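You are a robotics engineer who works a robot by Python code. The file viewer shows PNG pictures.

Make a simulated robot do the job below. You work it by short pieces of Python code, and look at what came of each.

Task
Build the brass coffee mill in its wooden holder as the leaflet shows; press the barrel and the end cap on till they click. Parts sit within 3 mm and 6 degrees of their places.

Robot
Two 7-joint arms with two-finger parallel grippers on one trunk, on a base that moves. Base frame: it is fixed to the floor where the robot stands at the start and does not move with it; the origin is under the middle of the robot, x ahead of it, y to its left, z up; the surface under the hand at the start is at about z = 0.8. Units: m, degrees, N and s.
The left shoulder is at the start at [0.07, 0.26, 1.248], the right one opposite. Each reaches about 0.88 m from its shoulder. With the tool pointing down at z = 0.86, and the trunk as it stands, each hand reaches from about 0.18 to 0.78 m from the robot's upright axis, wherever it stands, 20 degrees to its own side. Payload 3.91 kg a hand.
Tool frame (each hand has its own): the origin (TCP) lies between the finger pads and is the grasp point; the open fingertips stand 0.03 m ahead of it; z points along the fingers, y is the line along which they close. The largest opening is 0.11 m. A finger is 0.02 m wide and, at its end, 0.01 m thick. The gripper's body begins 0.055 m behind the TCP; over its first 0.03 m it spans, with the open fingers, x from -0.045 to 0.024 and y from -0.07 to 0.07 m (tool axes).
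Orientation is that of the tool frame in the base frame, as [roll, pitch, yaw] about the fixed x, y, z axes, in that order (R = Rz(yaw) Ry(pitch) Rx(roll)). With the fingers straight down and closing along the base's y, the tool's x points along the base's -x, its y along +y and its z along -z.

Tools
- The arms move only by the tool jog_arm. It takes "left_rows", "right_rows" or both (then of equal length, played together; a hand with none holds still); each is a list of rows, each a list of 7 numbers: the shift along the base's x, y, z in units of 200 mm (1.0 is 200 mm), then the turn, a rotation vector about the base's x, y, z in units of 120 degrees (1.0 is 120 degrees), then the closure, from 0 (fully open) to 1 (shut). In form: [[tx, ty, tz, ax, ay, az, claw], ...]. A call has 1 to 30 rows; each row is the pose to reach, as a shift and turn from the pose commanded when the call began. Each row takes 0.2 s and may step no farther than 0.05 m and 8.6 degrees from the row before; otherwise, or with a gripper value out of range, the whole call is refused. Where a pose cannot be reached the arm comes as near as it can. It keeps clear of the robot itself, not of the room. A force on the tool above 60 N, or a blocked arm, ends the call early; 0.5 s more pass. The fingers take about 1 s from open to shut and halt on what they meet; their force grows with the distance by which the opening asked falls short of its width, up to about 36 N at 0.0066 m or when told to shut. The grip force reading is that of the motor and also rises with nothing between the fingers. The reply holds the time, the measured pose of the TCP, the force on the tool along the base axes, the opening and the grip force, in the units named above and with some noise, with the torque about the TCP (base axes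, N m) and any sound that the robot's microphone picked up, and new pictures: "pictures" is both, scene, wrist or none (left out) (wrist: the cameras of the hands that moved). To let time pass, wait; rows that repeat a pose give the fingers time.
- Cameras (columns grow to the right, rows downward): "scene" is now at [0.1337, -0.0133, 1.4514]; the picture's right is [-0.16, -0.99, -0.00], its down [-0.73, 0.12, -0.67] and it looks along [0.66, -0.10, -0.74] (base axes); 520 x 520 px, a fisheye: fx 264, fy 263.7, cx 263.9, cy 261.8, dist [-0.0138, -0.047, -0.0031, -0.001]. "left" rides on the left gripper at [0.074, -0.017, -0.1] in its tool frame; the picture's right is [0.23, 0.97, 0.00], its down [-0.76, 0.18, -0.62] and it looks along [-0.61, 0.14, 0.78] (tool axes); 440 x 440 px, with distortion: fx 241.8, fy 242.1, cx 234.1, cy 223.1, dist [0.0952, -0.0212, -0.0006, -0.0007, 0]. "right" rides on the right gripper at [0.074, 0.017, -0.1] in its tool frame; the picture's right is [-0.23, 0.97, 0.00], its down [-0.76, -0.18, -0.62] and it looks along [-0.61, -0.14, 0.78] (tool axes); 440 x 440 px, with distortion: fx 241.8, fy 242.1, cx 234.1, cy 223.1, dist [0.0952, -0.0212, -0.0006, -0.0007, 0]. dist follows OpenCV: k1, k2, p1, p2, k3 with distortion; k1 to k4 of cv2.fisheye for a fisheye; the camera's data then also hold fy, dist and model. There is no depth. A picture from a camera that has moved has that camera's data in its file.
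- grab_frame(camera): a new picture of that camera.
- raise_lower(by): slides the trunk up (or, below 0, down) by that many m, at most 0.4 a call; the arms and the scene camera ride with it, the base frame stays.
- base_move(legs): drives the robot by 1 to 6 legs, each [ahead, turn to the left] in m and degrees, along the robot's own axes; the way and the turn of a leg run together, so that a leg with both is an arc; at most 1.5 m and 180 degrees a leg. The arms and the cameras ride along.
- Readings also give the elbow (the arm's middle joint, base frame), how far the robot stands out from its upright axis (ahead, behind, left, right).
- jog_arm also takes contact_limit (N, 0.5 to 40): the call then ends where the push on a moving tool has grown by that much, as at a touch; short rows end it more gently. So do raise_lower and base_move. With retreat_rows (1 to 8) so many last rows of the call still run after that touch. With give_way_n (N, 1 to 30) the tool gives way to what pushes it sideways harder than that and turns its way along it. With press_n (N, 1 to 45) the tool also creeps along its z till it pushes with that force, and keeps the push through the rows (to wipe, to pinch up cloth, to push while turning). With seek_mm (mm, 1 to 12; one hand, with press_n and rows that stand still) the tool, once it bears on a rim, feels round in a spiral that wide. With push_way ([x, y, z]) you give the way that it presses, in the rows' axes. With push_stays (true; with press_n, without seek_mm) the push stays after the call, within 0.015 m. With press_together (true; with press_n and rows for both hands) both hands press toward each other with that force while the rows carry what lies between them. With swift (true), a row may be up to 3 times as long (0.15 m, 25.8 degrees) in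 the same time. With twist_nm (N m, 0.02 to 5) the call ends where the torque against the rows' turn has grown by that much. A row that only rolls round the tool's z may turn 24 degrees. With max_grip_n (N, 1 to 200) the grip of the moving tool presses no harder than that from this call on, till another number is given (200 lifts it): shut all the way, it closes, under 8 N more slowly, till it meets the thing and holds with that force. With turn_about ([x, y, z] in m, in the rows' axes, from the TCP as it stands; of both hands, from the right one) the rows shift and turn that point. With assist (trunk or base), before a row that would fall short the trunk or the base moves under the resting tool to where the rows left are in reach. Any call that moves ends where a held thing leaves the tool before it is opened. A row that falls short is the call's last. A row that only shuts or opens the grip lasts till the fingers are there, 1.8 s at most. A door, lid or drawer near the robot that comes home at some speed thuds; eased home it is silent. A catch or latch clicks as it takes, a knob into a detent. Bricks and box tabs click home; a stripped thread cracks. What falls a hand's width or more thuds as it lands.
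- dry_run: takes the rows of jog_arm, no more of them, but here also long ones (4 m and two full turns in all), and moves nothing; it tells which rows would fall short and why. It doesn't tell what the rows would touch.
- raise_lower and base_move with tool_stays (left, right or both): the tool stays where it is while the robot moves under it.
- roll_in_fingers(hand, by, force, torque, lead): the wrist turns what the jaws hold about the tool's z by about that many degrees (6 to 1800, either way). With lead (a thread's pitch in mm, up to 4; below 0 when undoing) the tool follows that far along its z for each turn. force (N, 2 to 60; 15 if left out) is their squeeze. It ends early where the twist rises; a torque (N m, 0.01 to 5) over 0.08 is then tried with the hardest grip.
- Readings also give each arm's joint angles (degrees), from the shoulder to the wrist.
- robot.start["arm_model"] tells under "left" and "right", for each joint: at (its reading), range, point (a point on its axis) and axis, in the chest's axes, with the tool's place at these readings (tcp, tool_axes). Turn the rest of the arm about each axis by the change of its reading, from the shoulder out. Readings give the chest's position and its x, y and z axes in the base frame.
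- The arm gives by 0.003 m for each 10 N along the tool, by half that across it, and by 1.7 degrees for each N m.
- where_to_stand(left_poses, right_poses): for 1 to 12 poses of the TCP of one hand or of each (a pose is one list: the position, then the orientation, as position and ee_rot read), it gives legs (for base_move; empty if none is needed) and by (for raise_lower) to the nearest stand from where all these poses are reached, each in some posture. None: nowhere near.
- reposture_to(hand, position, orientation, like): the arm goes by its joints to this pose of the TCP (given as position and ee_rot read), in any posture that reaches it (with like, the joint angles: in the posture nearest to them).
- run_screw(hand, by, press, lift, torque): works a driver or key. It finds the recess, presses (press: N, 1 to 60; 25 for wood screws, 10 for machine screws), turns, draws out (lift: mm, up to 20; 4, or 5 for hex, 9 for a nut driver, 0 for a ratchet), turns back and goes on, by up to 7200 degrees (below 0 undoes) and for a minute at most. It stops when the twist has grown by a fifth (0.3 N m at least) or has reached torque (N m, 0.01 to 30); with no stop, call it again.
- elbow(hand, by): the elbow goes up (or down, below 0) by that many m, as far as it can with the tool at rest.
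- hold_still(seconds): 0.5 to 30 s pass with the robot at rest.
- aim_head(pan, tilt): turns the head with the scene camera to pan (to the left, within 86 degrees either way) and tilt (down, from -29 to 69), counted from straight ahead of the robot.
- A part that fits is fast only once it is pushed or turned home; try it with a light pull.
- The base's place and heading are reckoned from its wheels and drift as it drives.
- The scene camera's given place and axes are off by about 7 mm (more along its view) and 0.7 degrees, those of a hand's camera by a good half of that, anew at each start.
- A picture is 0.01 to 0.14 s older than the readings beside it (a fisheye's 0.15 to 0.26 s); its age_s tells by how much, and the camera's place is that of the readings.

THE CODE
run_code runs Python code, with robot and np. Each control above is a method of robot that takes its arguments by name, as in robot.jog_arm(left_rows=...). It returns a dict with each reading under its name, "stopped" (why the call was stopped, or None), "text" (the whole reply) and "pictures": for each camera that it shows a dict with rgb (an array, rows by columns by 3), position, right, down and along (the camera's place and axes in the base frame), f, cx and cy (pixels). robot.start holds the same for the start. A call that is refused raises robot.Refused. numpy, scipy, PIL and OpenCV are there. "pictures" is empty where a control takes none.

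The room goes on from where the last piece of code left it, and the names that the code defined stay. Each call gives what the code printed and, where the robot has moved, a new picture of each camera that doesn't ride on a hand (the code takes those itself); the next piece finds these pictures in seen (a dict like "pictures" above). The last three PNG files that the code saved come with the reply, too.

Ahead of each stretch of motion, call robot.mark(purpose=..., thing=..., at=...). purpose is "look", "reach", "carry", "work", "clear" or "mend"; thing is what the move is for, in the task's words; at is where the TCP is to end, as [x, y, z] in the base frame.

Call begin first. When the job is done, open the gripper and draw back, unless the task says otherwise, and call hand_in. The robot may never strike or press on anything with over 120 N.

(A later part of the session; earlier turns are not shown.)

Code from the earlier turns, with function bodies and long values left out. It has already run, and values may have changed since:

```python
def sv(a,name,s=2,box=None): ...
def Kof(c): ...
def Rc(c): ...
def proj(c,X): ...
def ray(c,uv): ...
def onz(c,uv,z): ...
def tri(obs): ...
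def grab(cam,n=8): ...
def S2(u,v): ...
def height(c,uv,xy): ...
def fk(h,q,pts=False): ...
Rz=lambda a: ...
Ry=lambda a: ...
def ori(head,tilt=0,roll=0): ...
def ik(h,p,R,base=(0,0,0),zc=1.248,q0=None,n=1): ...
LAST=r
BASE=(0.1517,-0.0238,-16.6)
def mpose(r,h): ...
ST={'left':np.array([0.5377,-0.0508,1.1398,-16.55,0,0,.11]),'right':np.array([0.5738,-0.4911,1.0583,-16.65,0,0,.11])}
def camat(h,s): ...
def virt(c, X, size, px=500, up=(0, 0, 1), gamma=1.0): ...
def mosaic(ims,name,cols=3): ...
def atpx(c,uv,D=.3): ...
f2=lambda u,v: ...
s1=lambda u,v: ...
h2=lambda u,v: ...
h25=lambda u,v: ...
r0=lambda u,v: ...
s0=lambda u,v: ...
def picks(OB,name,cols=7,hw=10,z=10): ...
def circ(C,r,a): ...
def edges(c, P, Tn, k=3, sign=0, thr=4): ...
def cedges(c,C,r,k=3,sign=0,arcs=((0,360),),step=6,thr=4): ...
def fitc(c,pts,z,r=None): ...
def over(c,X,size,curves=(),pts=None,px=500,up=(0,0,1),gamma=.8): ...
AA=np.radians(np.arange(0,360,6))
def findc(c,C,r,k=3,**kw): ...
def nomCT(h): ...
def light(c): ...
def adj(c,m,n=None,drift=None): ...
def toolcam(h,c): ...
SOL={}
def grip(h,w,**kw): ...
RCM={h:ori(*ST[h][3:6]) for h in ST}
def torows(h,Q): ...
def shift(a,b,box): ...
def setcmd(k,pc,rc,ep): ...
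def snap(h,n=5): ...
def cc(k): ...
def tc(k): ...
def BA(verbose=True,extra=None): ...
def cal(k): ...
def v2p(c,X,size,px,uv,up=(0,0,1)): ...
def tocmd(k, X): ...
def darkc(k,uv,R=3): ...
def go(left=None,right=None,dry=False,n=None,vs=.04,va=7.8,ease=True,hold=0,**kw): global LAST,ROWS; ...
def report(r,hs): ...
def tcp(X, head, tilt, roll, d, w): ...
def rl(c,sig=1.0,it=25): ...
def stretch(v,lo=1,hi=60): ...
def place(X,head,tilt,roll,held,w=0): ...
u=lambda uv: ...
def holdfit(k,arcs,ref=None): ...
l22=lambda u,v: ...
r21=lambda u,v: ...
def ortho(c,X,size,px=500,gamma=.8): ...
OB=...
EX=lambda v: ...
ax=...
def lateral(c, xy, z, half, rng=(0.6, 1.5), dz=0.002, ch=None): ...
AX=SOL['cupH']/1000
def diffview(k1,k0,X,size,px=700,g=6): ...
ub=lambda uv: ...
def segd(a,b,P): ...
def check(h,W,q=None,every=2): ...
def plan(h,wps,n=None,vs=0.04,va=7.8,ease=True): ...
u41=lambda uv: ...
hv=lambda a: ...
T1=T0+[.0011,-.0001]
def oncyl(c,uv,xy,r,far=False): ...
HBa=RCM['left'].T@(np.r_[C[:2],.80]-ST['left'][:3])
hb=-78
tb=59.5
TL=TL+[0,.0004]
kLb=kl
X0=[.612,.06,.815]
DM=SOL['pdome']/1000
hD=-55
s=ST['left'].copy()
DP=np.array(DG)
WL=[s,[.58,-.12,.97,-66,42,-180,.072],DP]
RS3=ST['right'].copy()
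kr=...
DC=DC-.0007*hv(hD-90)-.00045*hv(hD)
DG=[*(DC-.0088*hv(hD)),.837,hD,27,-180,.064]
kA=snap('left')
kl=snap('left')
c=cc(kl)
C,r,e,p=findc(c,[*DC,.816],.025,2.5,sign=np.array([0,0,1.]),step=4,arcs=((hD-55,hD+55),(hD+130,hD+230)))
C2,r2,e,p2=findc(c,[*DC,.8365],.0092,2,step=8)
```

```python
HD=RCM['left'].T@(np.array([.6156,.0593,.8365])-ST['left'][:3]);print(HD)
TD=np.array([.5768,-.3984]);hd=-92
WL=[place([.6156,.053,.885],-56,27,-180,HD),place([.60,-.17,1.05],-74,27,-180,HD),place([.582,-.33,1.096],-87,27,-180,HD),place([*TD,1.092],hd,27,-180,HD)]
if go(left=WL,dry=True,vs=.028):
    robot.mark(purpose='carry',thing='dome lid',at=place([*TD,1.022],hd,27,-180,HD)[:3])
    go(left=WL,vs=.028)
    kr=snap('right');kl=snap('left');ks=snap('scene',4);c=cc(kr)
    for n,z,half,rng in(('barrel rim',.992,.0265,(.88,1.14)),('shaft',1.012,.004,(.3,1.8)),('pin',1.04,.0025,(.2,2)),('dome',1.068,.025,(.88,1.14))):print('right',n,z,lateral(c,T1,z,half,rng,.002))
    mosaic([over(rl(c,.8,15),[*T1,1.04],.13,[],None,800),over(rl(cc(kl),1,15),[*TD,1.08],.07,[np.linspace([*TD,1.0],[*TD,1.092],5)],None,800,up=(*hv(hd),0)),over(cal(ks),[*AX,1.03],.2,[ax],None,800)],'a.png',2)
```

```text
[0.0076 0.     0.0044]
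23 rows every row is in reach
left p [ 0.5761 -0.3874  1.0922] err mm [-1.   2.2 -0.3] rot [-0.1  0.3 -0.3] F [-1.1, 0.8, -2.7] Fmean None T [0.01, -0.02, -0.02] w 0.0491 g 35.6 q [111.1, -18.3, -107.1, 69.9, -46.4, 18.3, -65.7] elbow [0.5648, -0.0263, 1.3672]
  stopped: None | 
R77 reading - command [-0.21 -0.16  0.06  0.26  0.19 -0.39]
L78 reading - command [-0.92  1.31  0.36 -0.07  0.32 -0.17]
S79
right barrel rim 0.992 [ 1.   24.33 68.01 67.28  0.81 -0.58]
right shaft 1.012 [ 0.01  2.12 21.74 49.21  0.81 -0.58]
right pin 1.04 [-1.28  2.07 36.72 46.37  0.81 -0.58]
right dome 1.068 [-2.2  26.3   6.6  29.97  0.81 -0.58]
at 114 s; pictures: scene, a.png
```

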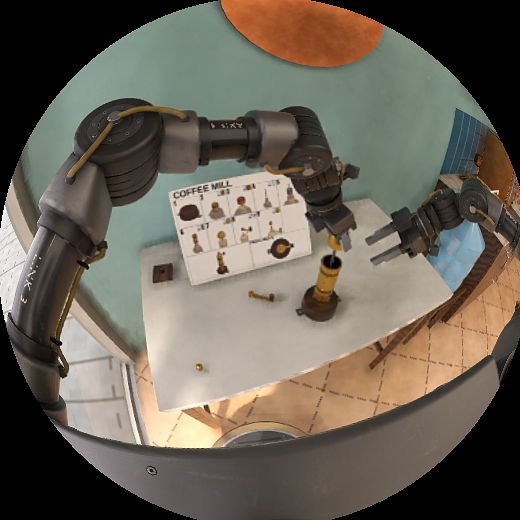

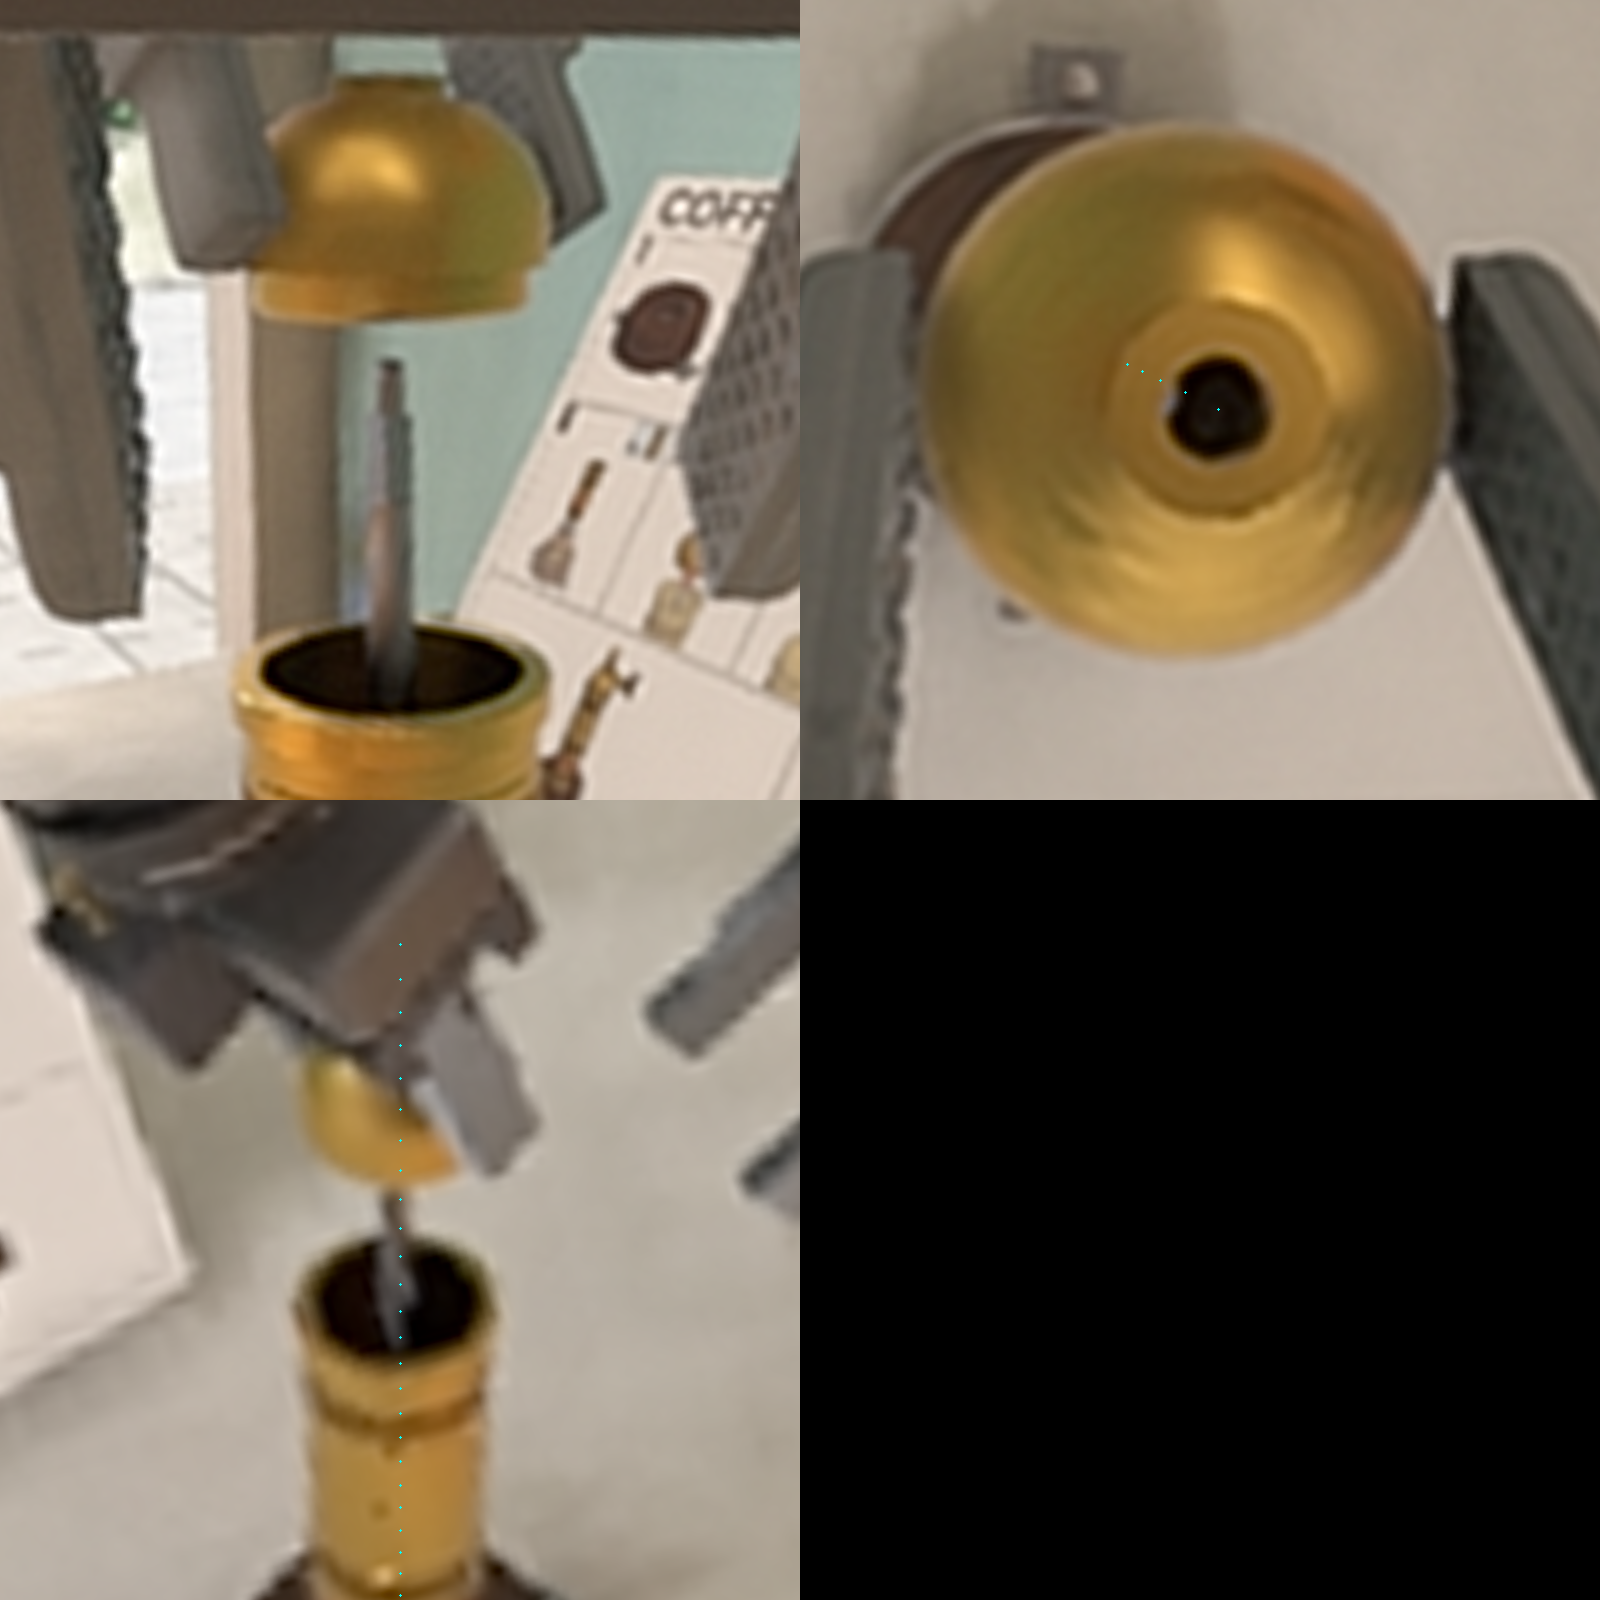

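```python
TD=TD+[.0004,.0005]
go(left=[place([*TD,1.0425],hd,27,-180,HD)],vs=.005,contact_limit=3)
kr=snap('right');kl=snap('left');ks=snap('scene',4);c=cc(kr)
print('dome top at',ST['left'][:3]+RCM['left']@HD)
mosaic([over(rl(c,.8,15),[*T1,1.015],.09,[],None,800),over(rl(cc(kl),1,15),[*TD,1.0425],.03,[circ([*TD,1.0425],.0044,AA)],None,800,up=(*hv(hd),0),gamma=.6)],'a.png',2)
```

```text
left p [ 0.5766 -0.3866  1.0437] err mm [-0.9  2.5  0.7] rot [-0.1  0.3 -0.3] F [0.1, 0.3, -1.8] Fmean None T [0.04, 0.0, -0.02] w 0.0491 g 36.2 q [106.0, -18.7, -109.9, 70.3, -44.1, 13.9, -66.9] elbow [0.5729, -0.034, 1.3333]
  stopped: None | 
R80 reading - command [-0.21 -0.07  0.04  0.26  0.2  -0.4 ]
L81 reading - command [-0.09  0.51 -0.69 -0.17  0.27 -0.22]
S82
dome top at [ 0.5772 -0.3979  1.0425]
at 117 s; pictures: scene, a.png
```

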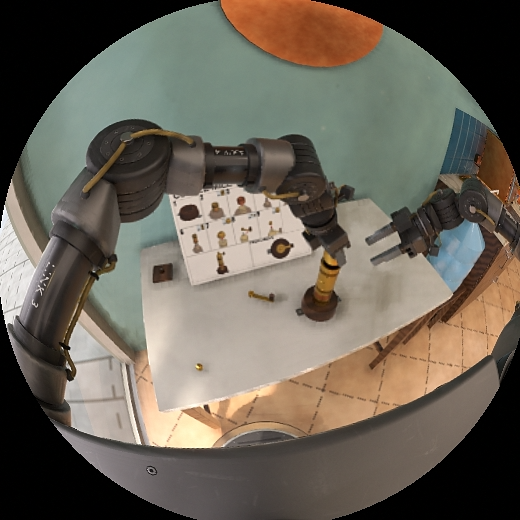

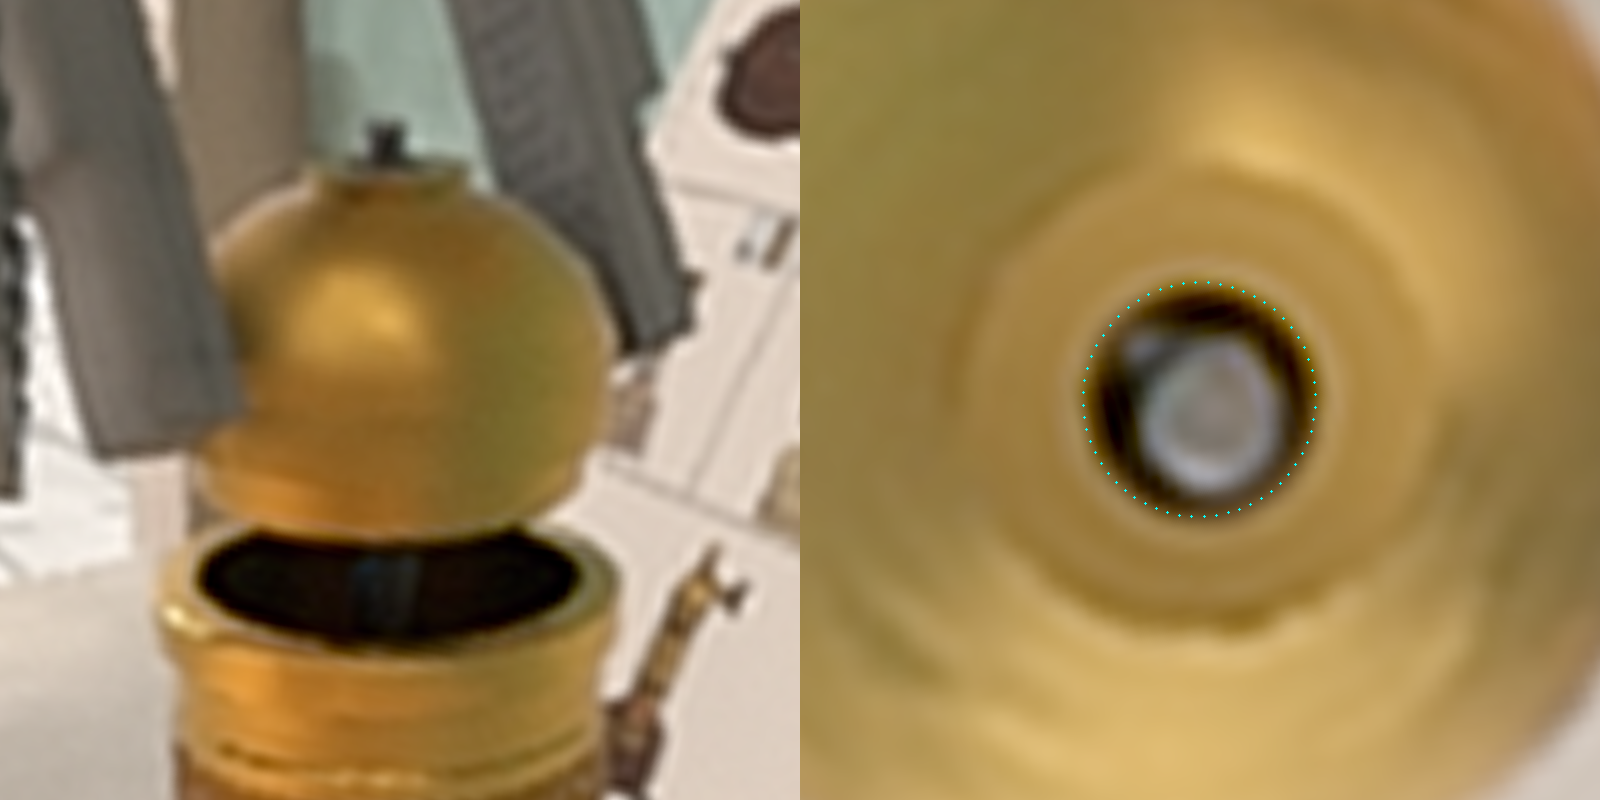

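```python
go(left=[place([*TD,1.019],hd,27,-180,HD)],vs=.003,contact_limit=5)
kr=snap('right');kl=snap('left');c=cc(kr)
Dt=ST['left'][:3]+RCM['left']@HD;print('dome top at',Dt)
mosaic([over(rl(c,.8,15),[*T1,1.015],.09,[],None,800),over(rl(cc(kl),1,15),Dt,.07,[],None,800,up=(*hv(hd),0),gamma=.7)],'a.png',2)
```

```text
left p [ 0.5773 -0.3869  1.0271] err mm [-0.2  2.2 -0. ] rot [ 0.   0.2 -0.2] F [-1.0, 0.8, -2.0] Fmean None T [0.04, -0.01, -0.01] w 0.0491 g 36.5 q [104.2, -19.0, -110.9, 69.7, -43.4, 12.9, -67.5] elbow [0.5743, -0.0325, 1.3208]
  stopped: stopped in row 9 (left hand): the force on the tool changed by as much as was asked; the commanded pose now lies on the row's line, as far along as the tool got | 
R83 reading - command [-0.32 -0.06 -0.05  0.26  0.21 -0.39]
L84 reading - command [-0.68  0.98  1.33 -0.05  0.31 -0.2 ]
dome top at [ 0.5772 -0.3979  1.0266]
at 119 s; pictures: scene, a.png
```

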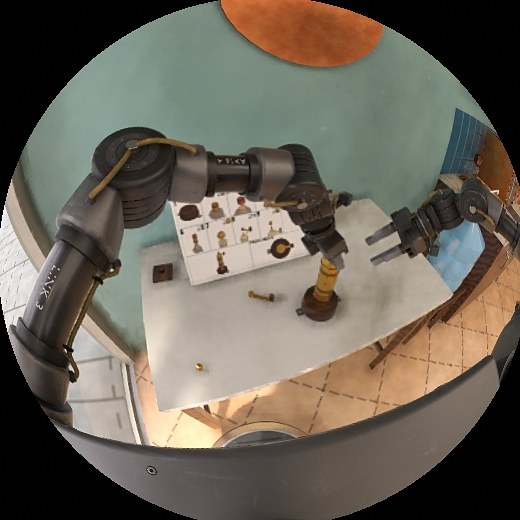

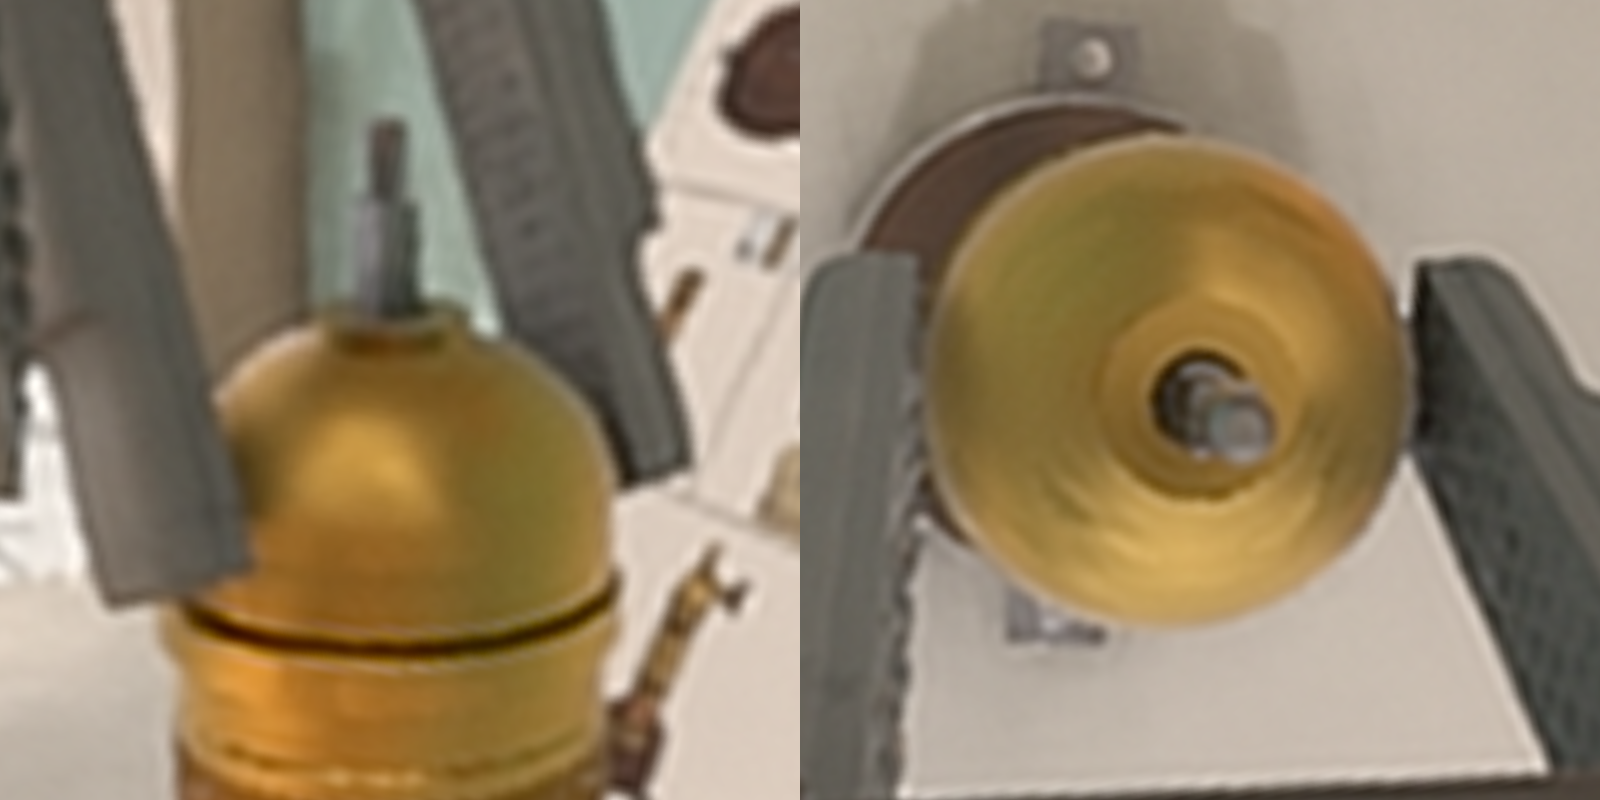

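```python
robot.mark(purpose='clear',thing='dome lid',at=[.578,-.37,1.09])
grip('left',.066)
kr=snap('right');kl=snap('left');c=cc(kr);kLd=kl
mosaic([over(rl(c,.8,15),[*T1,1.015],.09,[],None,800),over(rl(cc(kl),1,25),[*TD,1.03],.03,[],None,800,up=(*hv(hd),0),gamma=.7)],'a.png',2)
mosaic([over(rl(cal(k),.9,20),[.543,-.012,.81],.04,[],None,500) for k in('R3','R4','R12','L1','S2','L0')],'b.png')
```

```text
left p [ 0.5773 -0.3873  1.0269] err mm [-0.2  1.8 -0.2] rot [ 0.   0.2 -0.2] F [0.5, -0.2, 0.8] Fmean [-0.06, 0.22, -0.36] T [-0.01, -0.03, 0.04] w 0.0664 g 0.0 q [104.2, -19.1, -110.9, 69.6, -43.3, 12.9, -67.5] elbow [0.5735, -0.0371, 1.3214]
  stopped: None | 
R85 reading - command [-0.3  -0.07  0.05  0.25  0.2  -0.4 ]
L86 reading - command [-0.64  0.54  1.12 -0.07  0.29 -0.21]
at 120 s; pictures: scene, a.png, b.png
```

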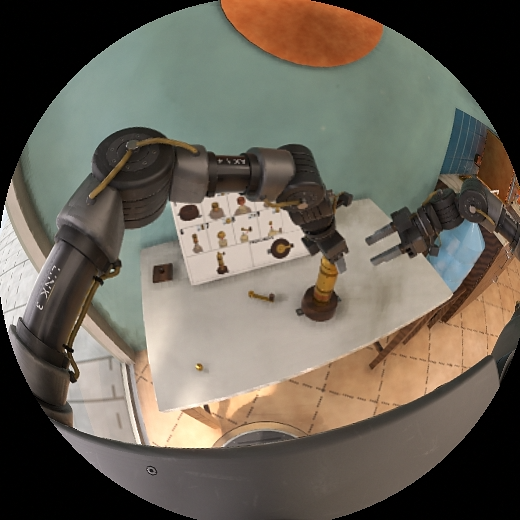

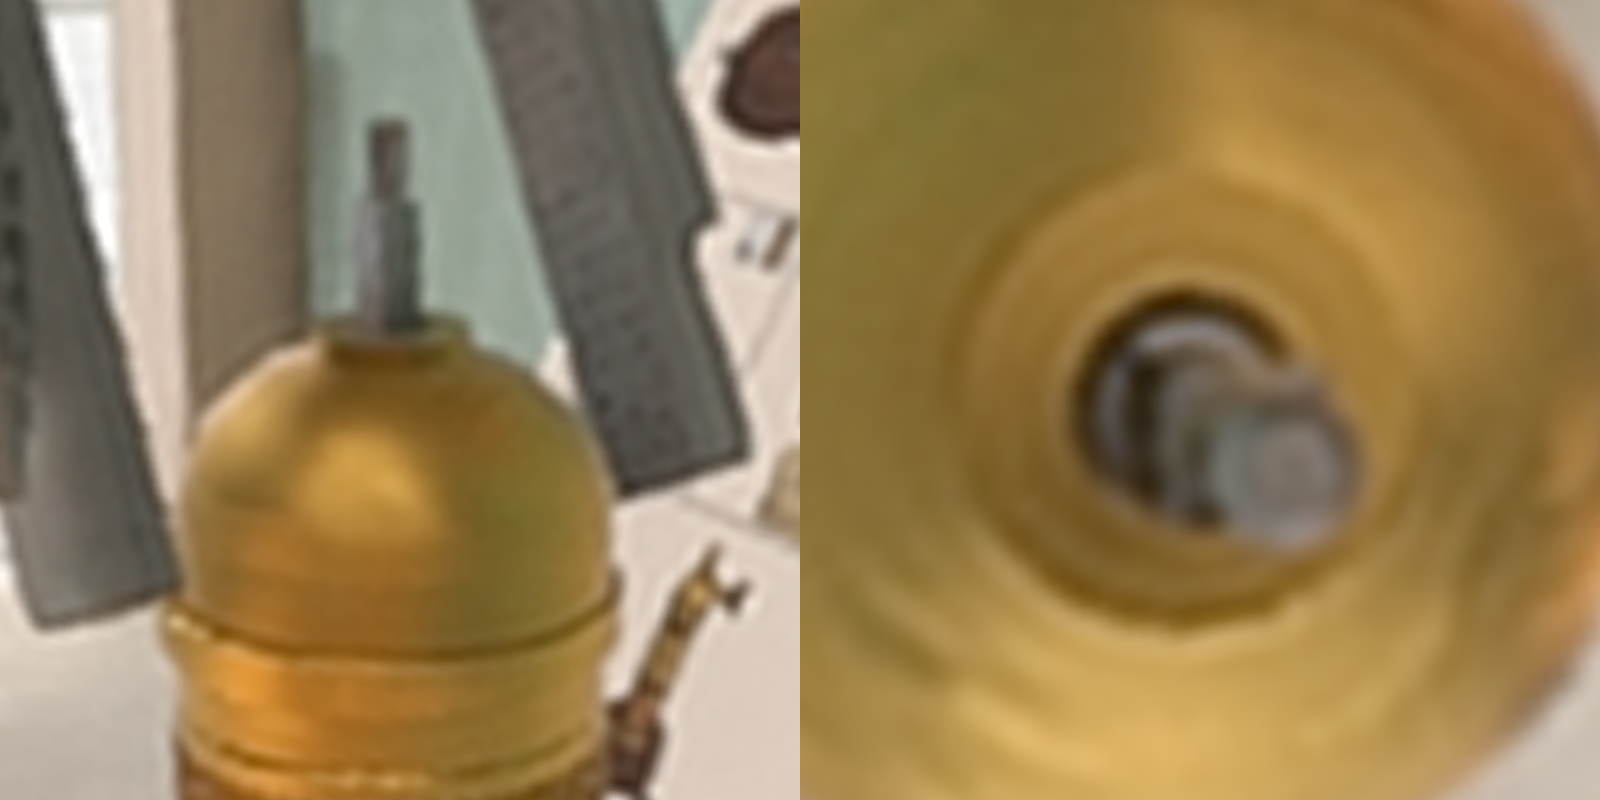

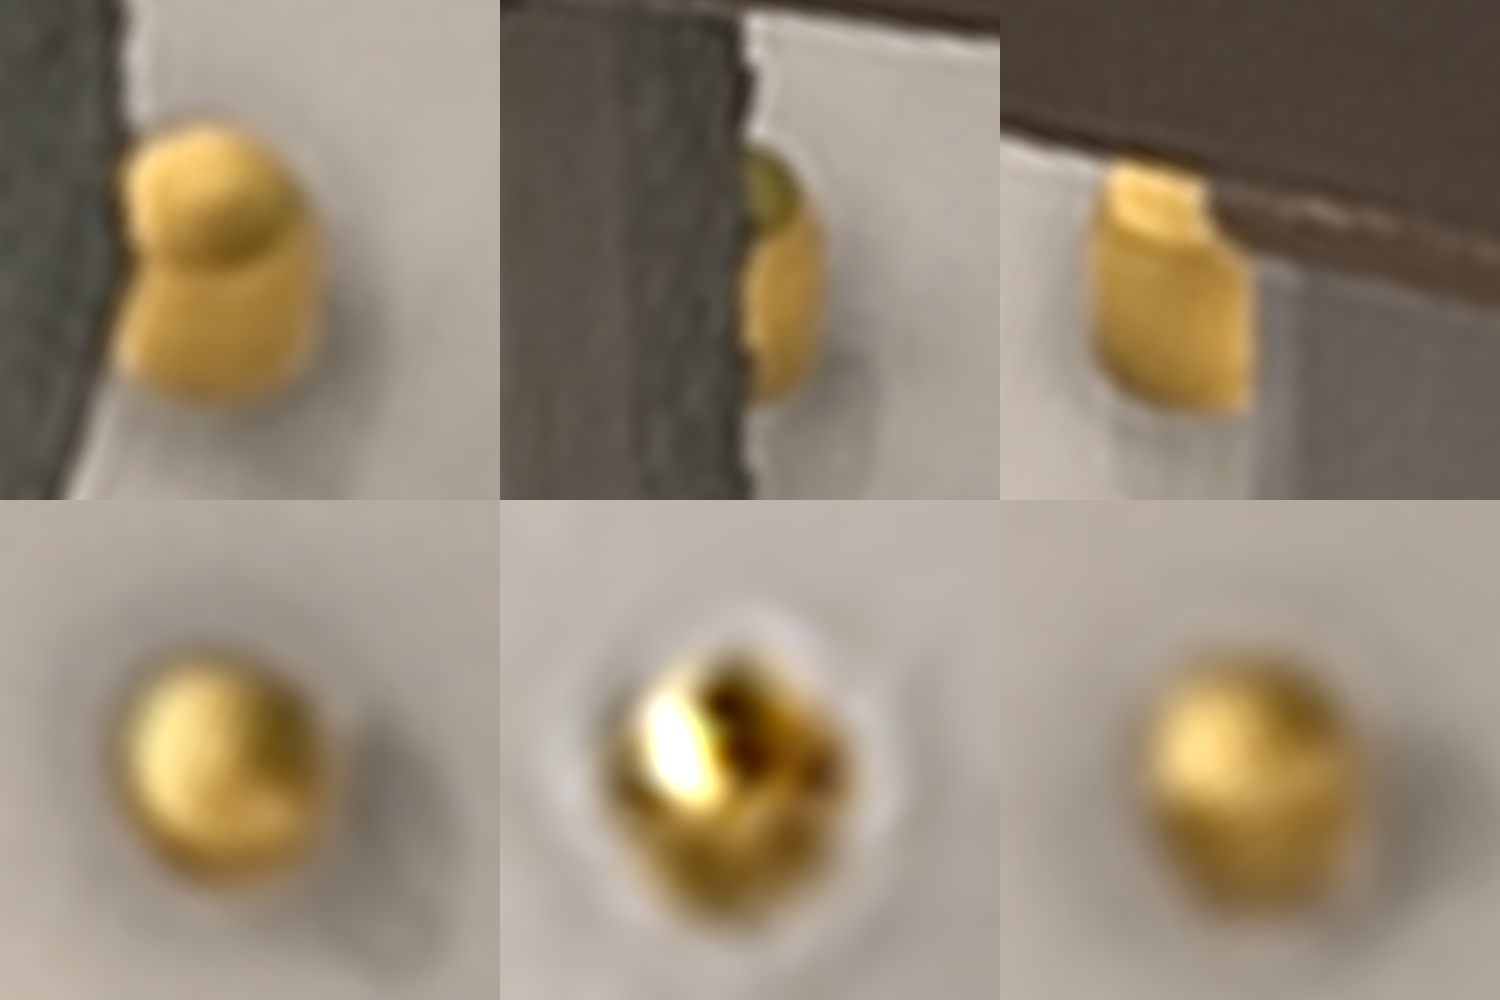

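```python
def st2(a,lo=2,hi=98):
    a=a.astype(float);l,h=np.percentile(a,[lo,hi]);return np.clip((a-l)/(h-l)*255,0,255).astype(np.uint8)
T=[]
for k,X in(('L70',[*TL,1.03]),('L62',[*TL,1.03]),('L59',[*TL,1.03]),('R45',[*T1,1.03]),('R85',[*T1-[.001,0],1.033])):
    c=cc(k);print(k,'view heading',np.degrees(np.arctan2(*(np.array(X)-c['position'])[1::-1])).round(1));T.append(st2(virt(rl(c,.95,25),X,.024,500)['rgbf']))
T.append(st2(ortho(rl(cc('L86'),1,60),[*TD,1.039],.016)))
mosaic(T,'a.png')
hub=SOL['phub']/1000;print(hub)
mosaic([ortho(rl(cal(k),.8,15),[hub[0]-.02,hub[1]-.025,.805],.1) for k in('R3','R8','R0')]+[over(rl(cal(k),.8,15),[hub[0]-.02,hub[1]-.022,.81],.09,[]) for k in('R4','R8','R12')],'b.png')
```

```text
L70 view heading -94.0
L62 view heading -94.1
L59 view heading -94.1
R45 view heading 52.3
R85 view heading 54.8
[ 0.6981 -0.2304  0.813 ]
at 120 s; pictures: a.png, b.png
```

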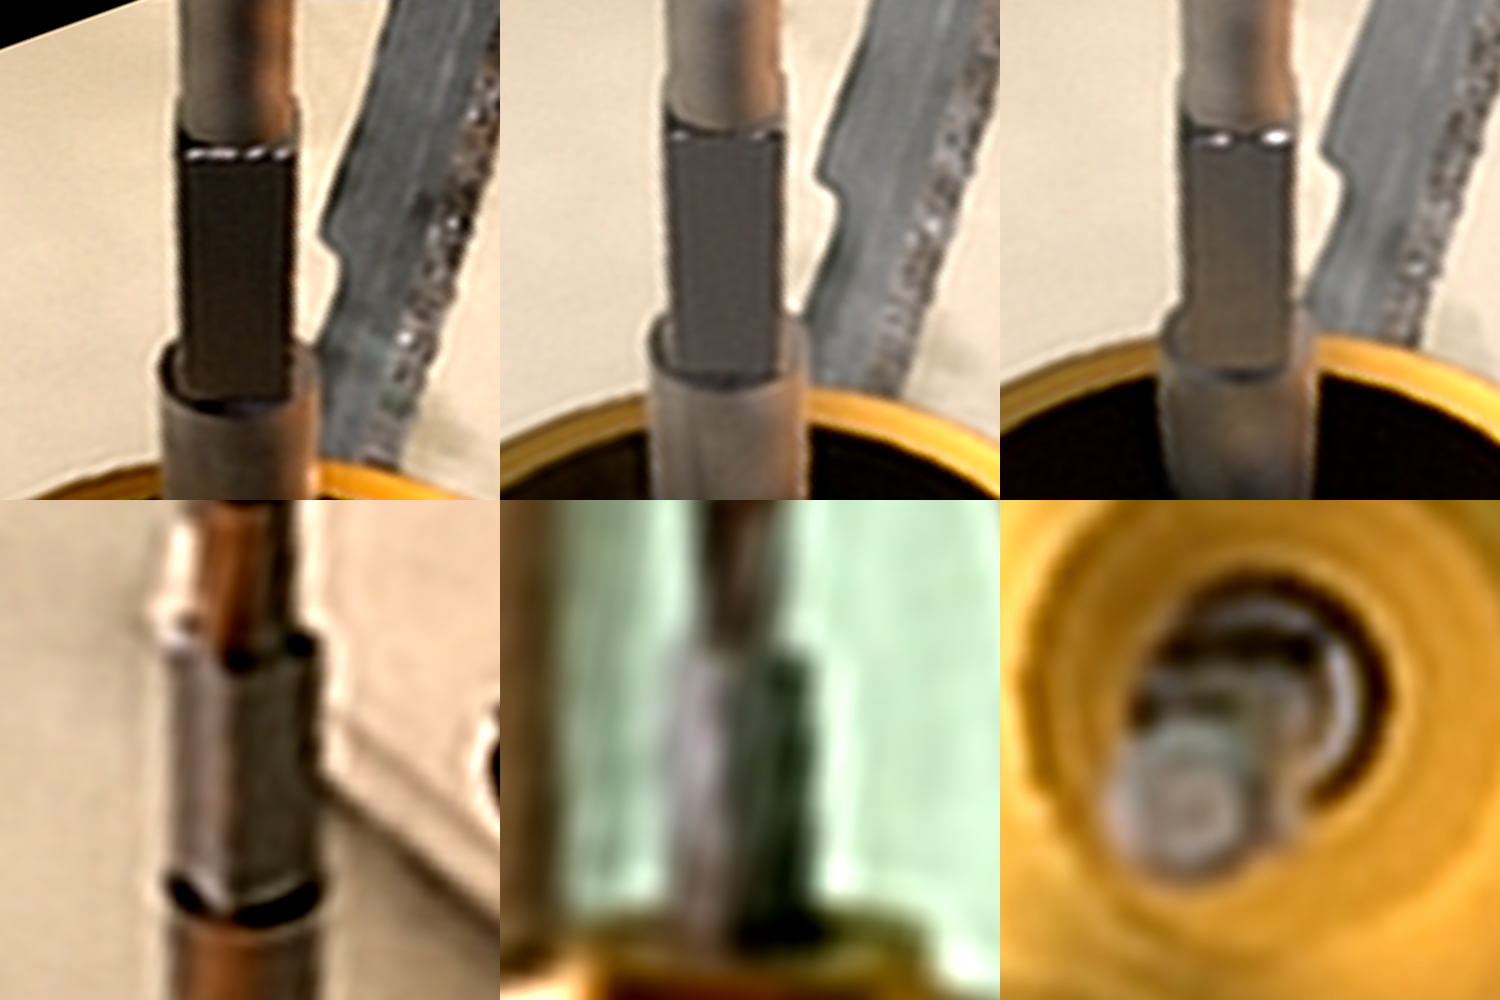

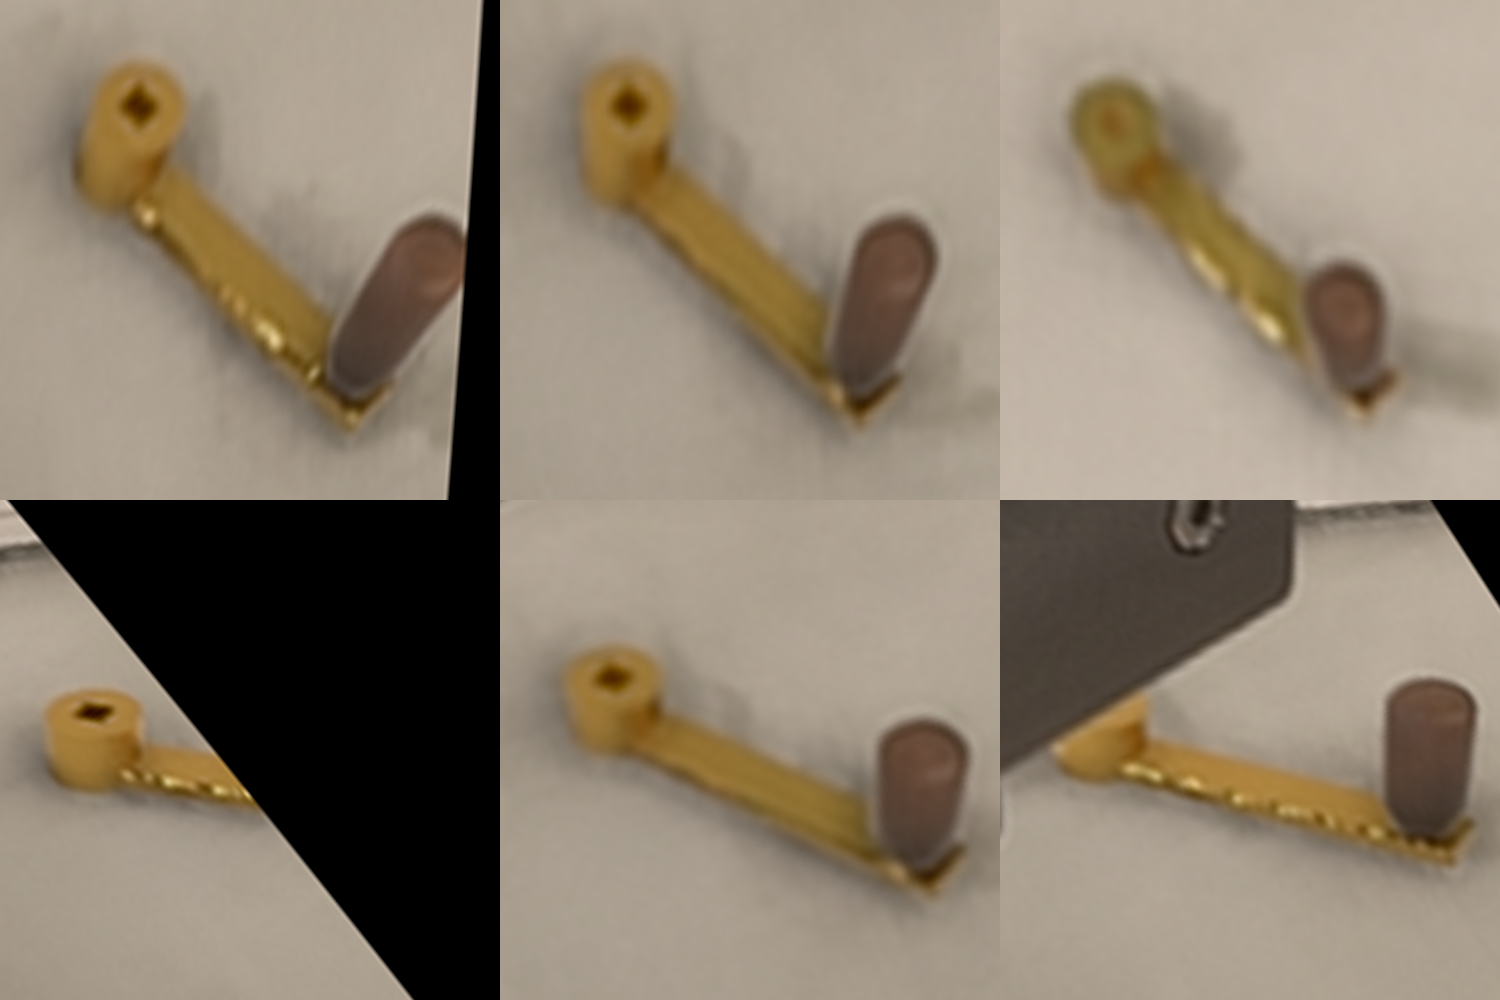

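```python
hC=-110;tC=30;HC=hub[:2]-[-.0005,.0013]
CG=np.array([*(HC-.0095*hv(hC)),.832,hC,tC,-180,.03])
s=ST['left'].copy();s[:2]-=.045*hv(hd);s[2]+=.03
CP=CG.copy();CP[2]+=.03;CP[6]=.034
WL=[s,[.67,-.245,.98,-103,29,-180,.045],CP]
print(ik('left',[.575,-.39,1.09],ori(hC+39.3,tC,-180),BASE,q0=LAST['left_joint angles']))
if go(left=WL,dry=True,vs=.03):
    robot.mark(purpose='reach',thing='crank',at=list(CG[:3]))
    go(left=WL,vs=.03)
    kr=snap('right');kl=snap('left');ks=snap('scene',4);kR2=kr;kS2=ks
    c=cc(kl)
    mosaic([over(rl(cc(kr),.8,15),[*T1,1.015],.09,[],None,800),ortho(rl(c,1,15),[HC[0]-.02,HC[1]-.025,.8125],.1,800)],'a.png',2)
    print(c['position'])
```

```text
(array([107., -19., -98.,  74., -59.,  -1., -48.]), np.float64(0.0), 4, array([ 0.57, -0.03,  1.34]))
14 rows every row is in reach
left p [ 0.7016 -0.2205  0.862 ] err mm [-0.2  2.2  0. ] rot [ 0.2  0.1 -0.3] F [-0.3, 0.5, -0.3] Fmean None T [0.0, -0.05, 0.02] w 0.0343 g 0.0 q [87.4, 3.2, -124.0, 68.3, -28.0, 20.6, -107.2] elbow [0.6543, 0.0925, 1.2147]
  stopped: None | 
R87 reading - command [-0.3   0.03  0.13  0.24  0.19 -0.4 ]
L88 reading - command [-1.88  1.24 -1.08  0.04  0.08 -0.28]
S89
[ 0.7147 -0.2389  0.9911]
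at 123 s; pictures: scene, a.png
```

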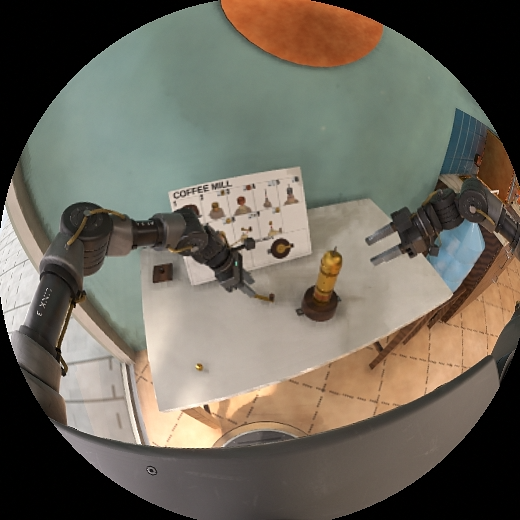

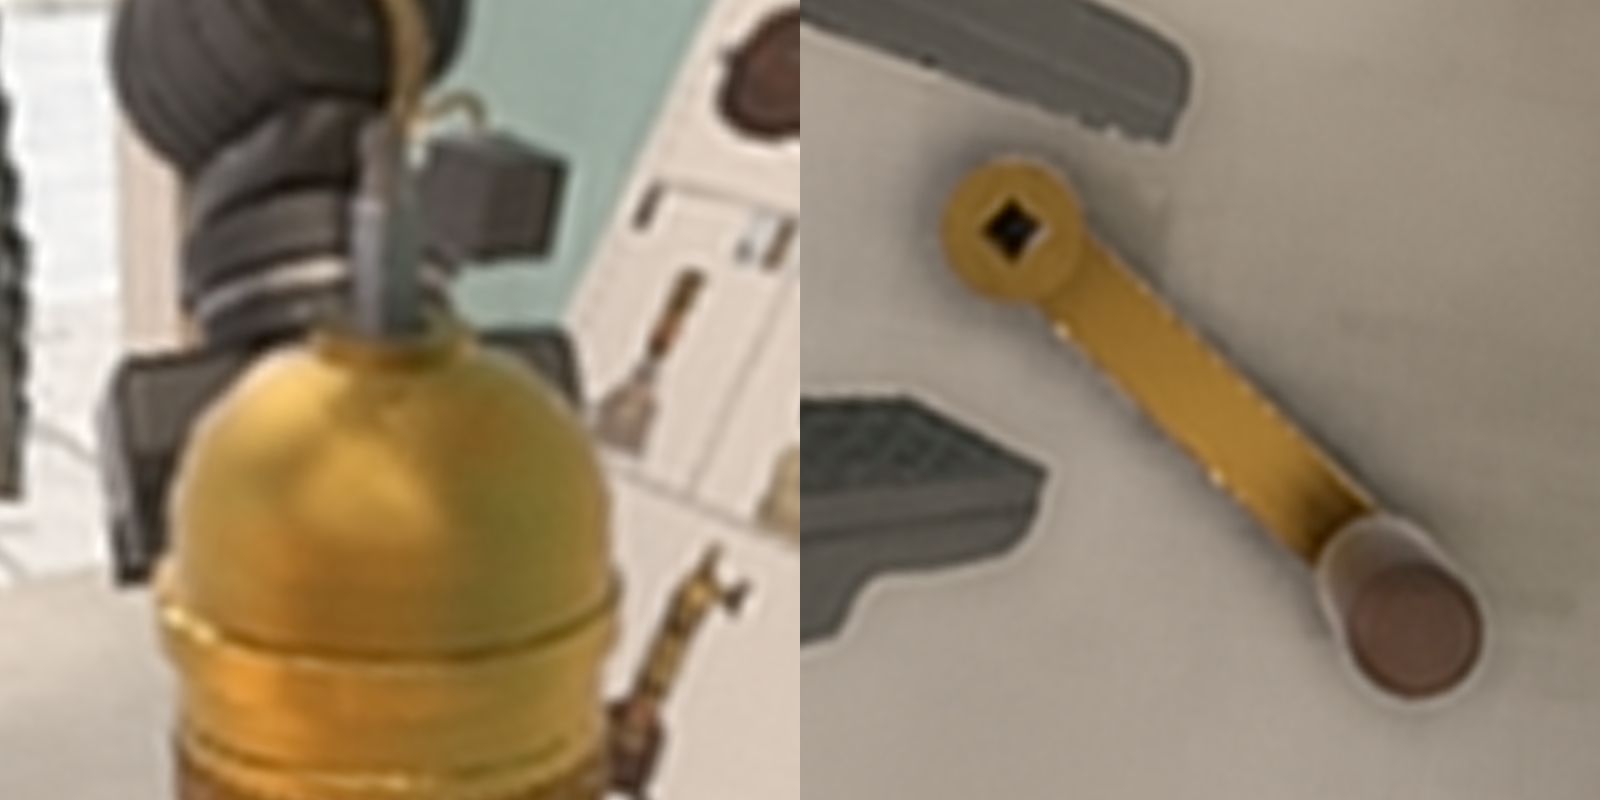

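```python
HC=HC+[.0012,-.0016]
CG=np.array([*(HC-.0095*hv(hC)),.8325,hC,tC,-180,.028])
go(left=[CG],vs=.012)
kA=snap('left');print(findc(cc(kA),[*HC,.813],.0089,2.5,sign=np.array([0,0,1.]),arcs=((-85,175),),step=6)[:3],HC)
grip('left',0.0)
kl=snap('left');c=cc(kl)
C,r,e,p=findc(c,[*HC,.813],.0089,2,sign=np.array([0,0,1.]),arcs=((-85,175),),step=6);print(C,r,e)
mosaic([ortho(rl(cc(k),1,15),[HC[0]-.02,HC[1]-.025,.813],.1,800) for k in(kA,kl)],'a.png',2)
```

```text
left p [ 0.7024 -0.2226  0.831 ] err mm [-0.6  1.7 -1.5] rot [ 0.2  0.2 -0.1] F [0.7, 0.0, -0.1] Fmean None T [0.02, 0.01, -0.03] w 0.0283 g 0.0 q [83.9, 1.5, -125.3, 63.4, -26.6, 21.4, -109.0] elbow [0.6462, 0.0838, 1.1898]
  stopped: None | 
L90 reading - command [ 0.28  0.77  0.07  0.16  0.13 -0.16]
(array([ 0.699 , -0.2327,  0.813 ]), np.float64(0.008663606822793204), np.float64(0.07110872255440895)) [ 0.6998 -0.2333]
left p [ 0.7029 -0.2229  0.8327] err mm [-0.1  1.4  0.2] rot [ 0.2  0.2 -0.1] F [0.5, 0.5, -0.6] Fmean [0.29, -0.11, 0.04] T [0.02, 0.01, 0.0] w 0.0162 g 35.9 q [84.0, 1.5, -125.3, 63.5, -26.7, 21.5, -108.9] elbow [0.6467, 0.0871, 1.1896]
  stopped: None | 
L91 reading - command [-0.56  0.51  0.13  0.04  0.14 -0.11]
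[ 0.6991 -0.2329  0.813 ] 0.008898855286442948 0.24293259261195038
at 126 s; pictures: scene, a.png
```

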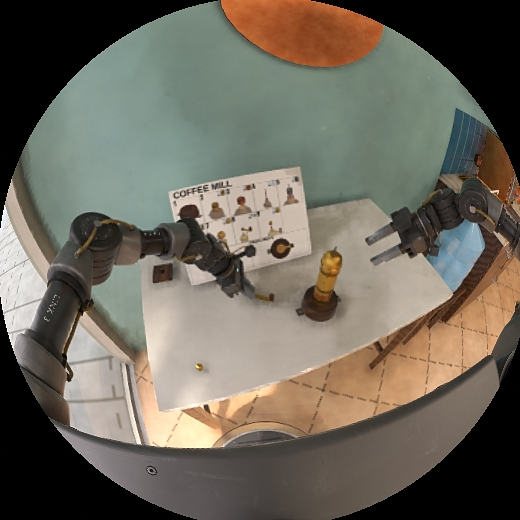

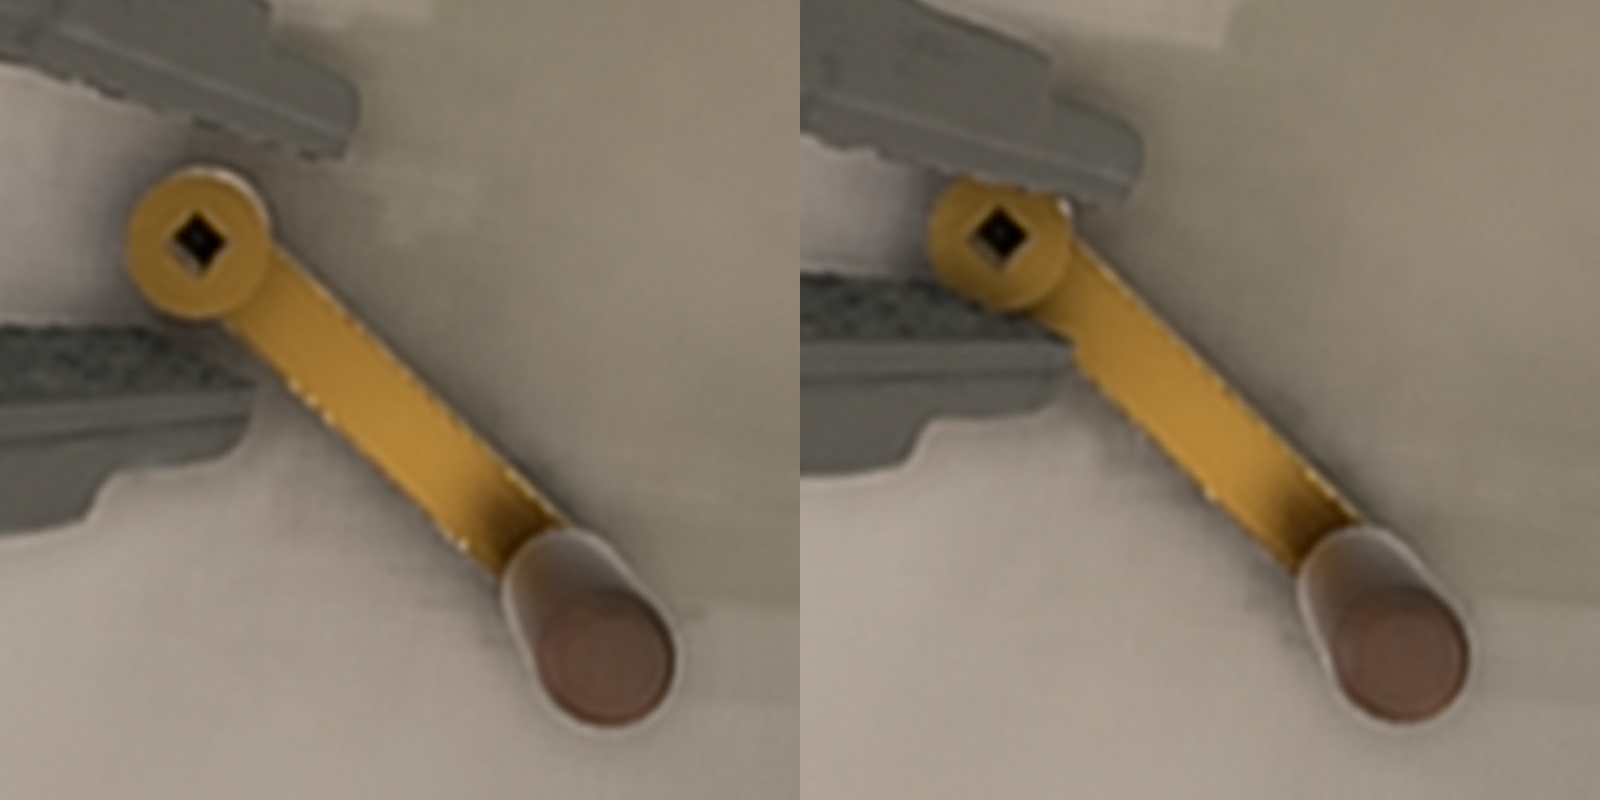

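```python
HK=RCM['left'].T@(np.array([HC[0]+.00025,HC[1]-.0002,.813])-ST['left'][:3]);print(HK)
hk=-71.5;TK=TD+[.0002,-.0003]
WL=[place([HC[0]-.003,HC[1],.86],-109,tC,-180,HK),place([.645,-.255,1.04],-88,tC,-180,HK),place([.60,-.33,1.08],-77,tC,-180,HK),place([*TK,1.068],hk,tC,-180,HK)]
RS4=[*(T1-.122*hv(41.5)),1.05,45,45,0,.056]
FR={'right':.5}
if go(left=WL,right=[RS4],dry=True,vs=.026):
    robot.mark(purpose='carry',thing='crank',at=place([*TK,1.038],hk,tC,-180,HK)[:3])
    go(left=WL,right=[RS4],vs=.026)
    kr=snap('right');kl=snap('left');ks=snap('scene',4);c=cc(kr)
    mosaic([over(rl(c,.8,20),[*T1,1.05],.06,[],None,800),ortho(rl(cc(kl),1,20),[*TK,1.068],.03,800),over(cal(ks),[*AX,1.04],.12,[ax],None,800),ortho(rl(cc(kl),1,15),[TK[0],TK[1]-.025,1.068],.12,800)],'a.png',2);print(cc(kl)['position']-[*TK,1.068])
FR={}
```

```text
[-0.0014 -0.0003  0.0217]
18 rows every row is in reach
left p [ 0.573  -0.3884  1.0849] err mm [-1.1  0.8 -2.6] rot [-0.   0.1 -0.6] F [0.1, 1.3, -0.2] Fmean None T [-0.01, 0.03, 0.0] w 0.0162 g 36.2 q [110.8, -19.0, -104.6, 76.0, -51.3, 3.4, -44.1] elbow [0.5618, -0.0307, 1.3608]
right p [ 0.4866 -0.4785  1.0508] err mm [ 0.5 -3.6  0.8] rot [ 0.3  0.2 -0.2] F [-0.3, -0.3, -1.3] Fmean None T [-0.01, 0.03, 0.02] w 0.0556 g 0.0 q [99.2, 81.1, -102.0, 123.9, -43.4, 13.1, 76.4] elbow [0.1212, -0.6693, 1.2555]
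  stopped: None | 
R92 reading - command [-0.08 -2.02  1.66  0.3   0.35 -0.13]
L93 reading - command [-0.93  0.74 -0.71 -0.   -0.   -0.59]
S94
[0.0168 0.0044 0.1486]
at 130 s; pictures: scene, a.png
```

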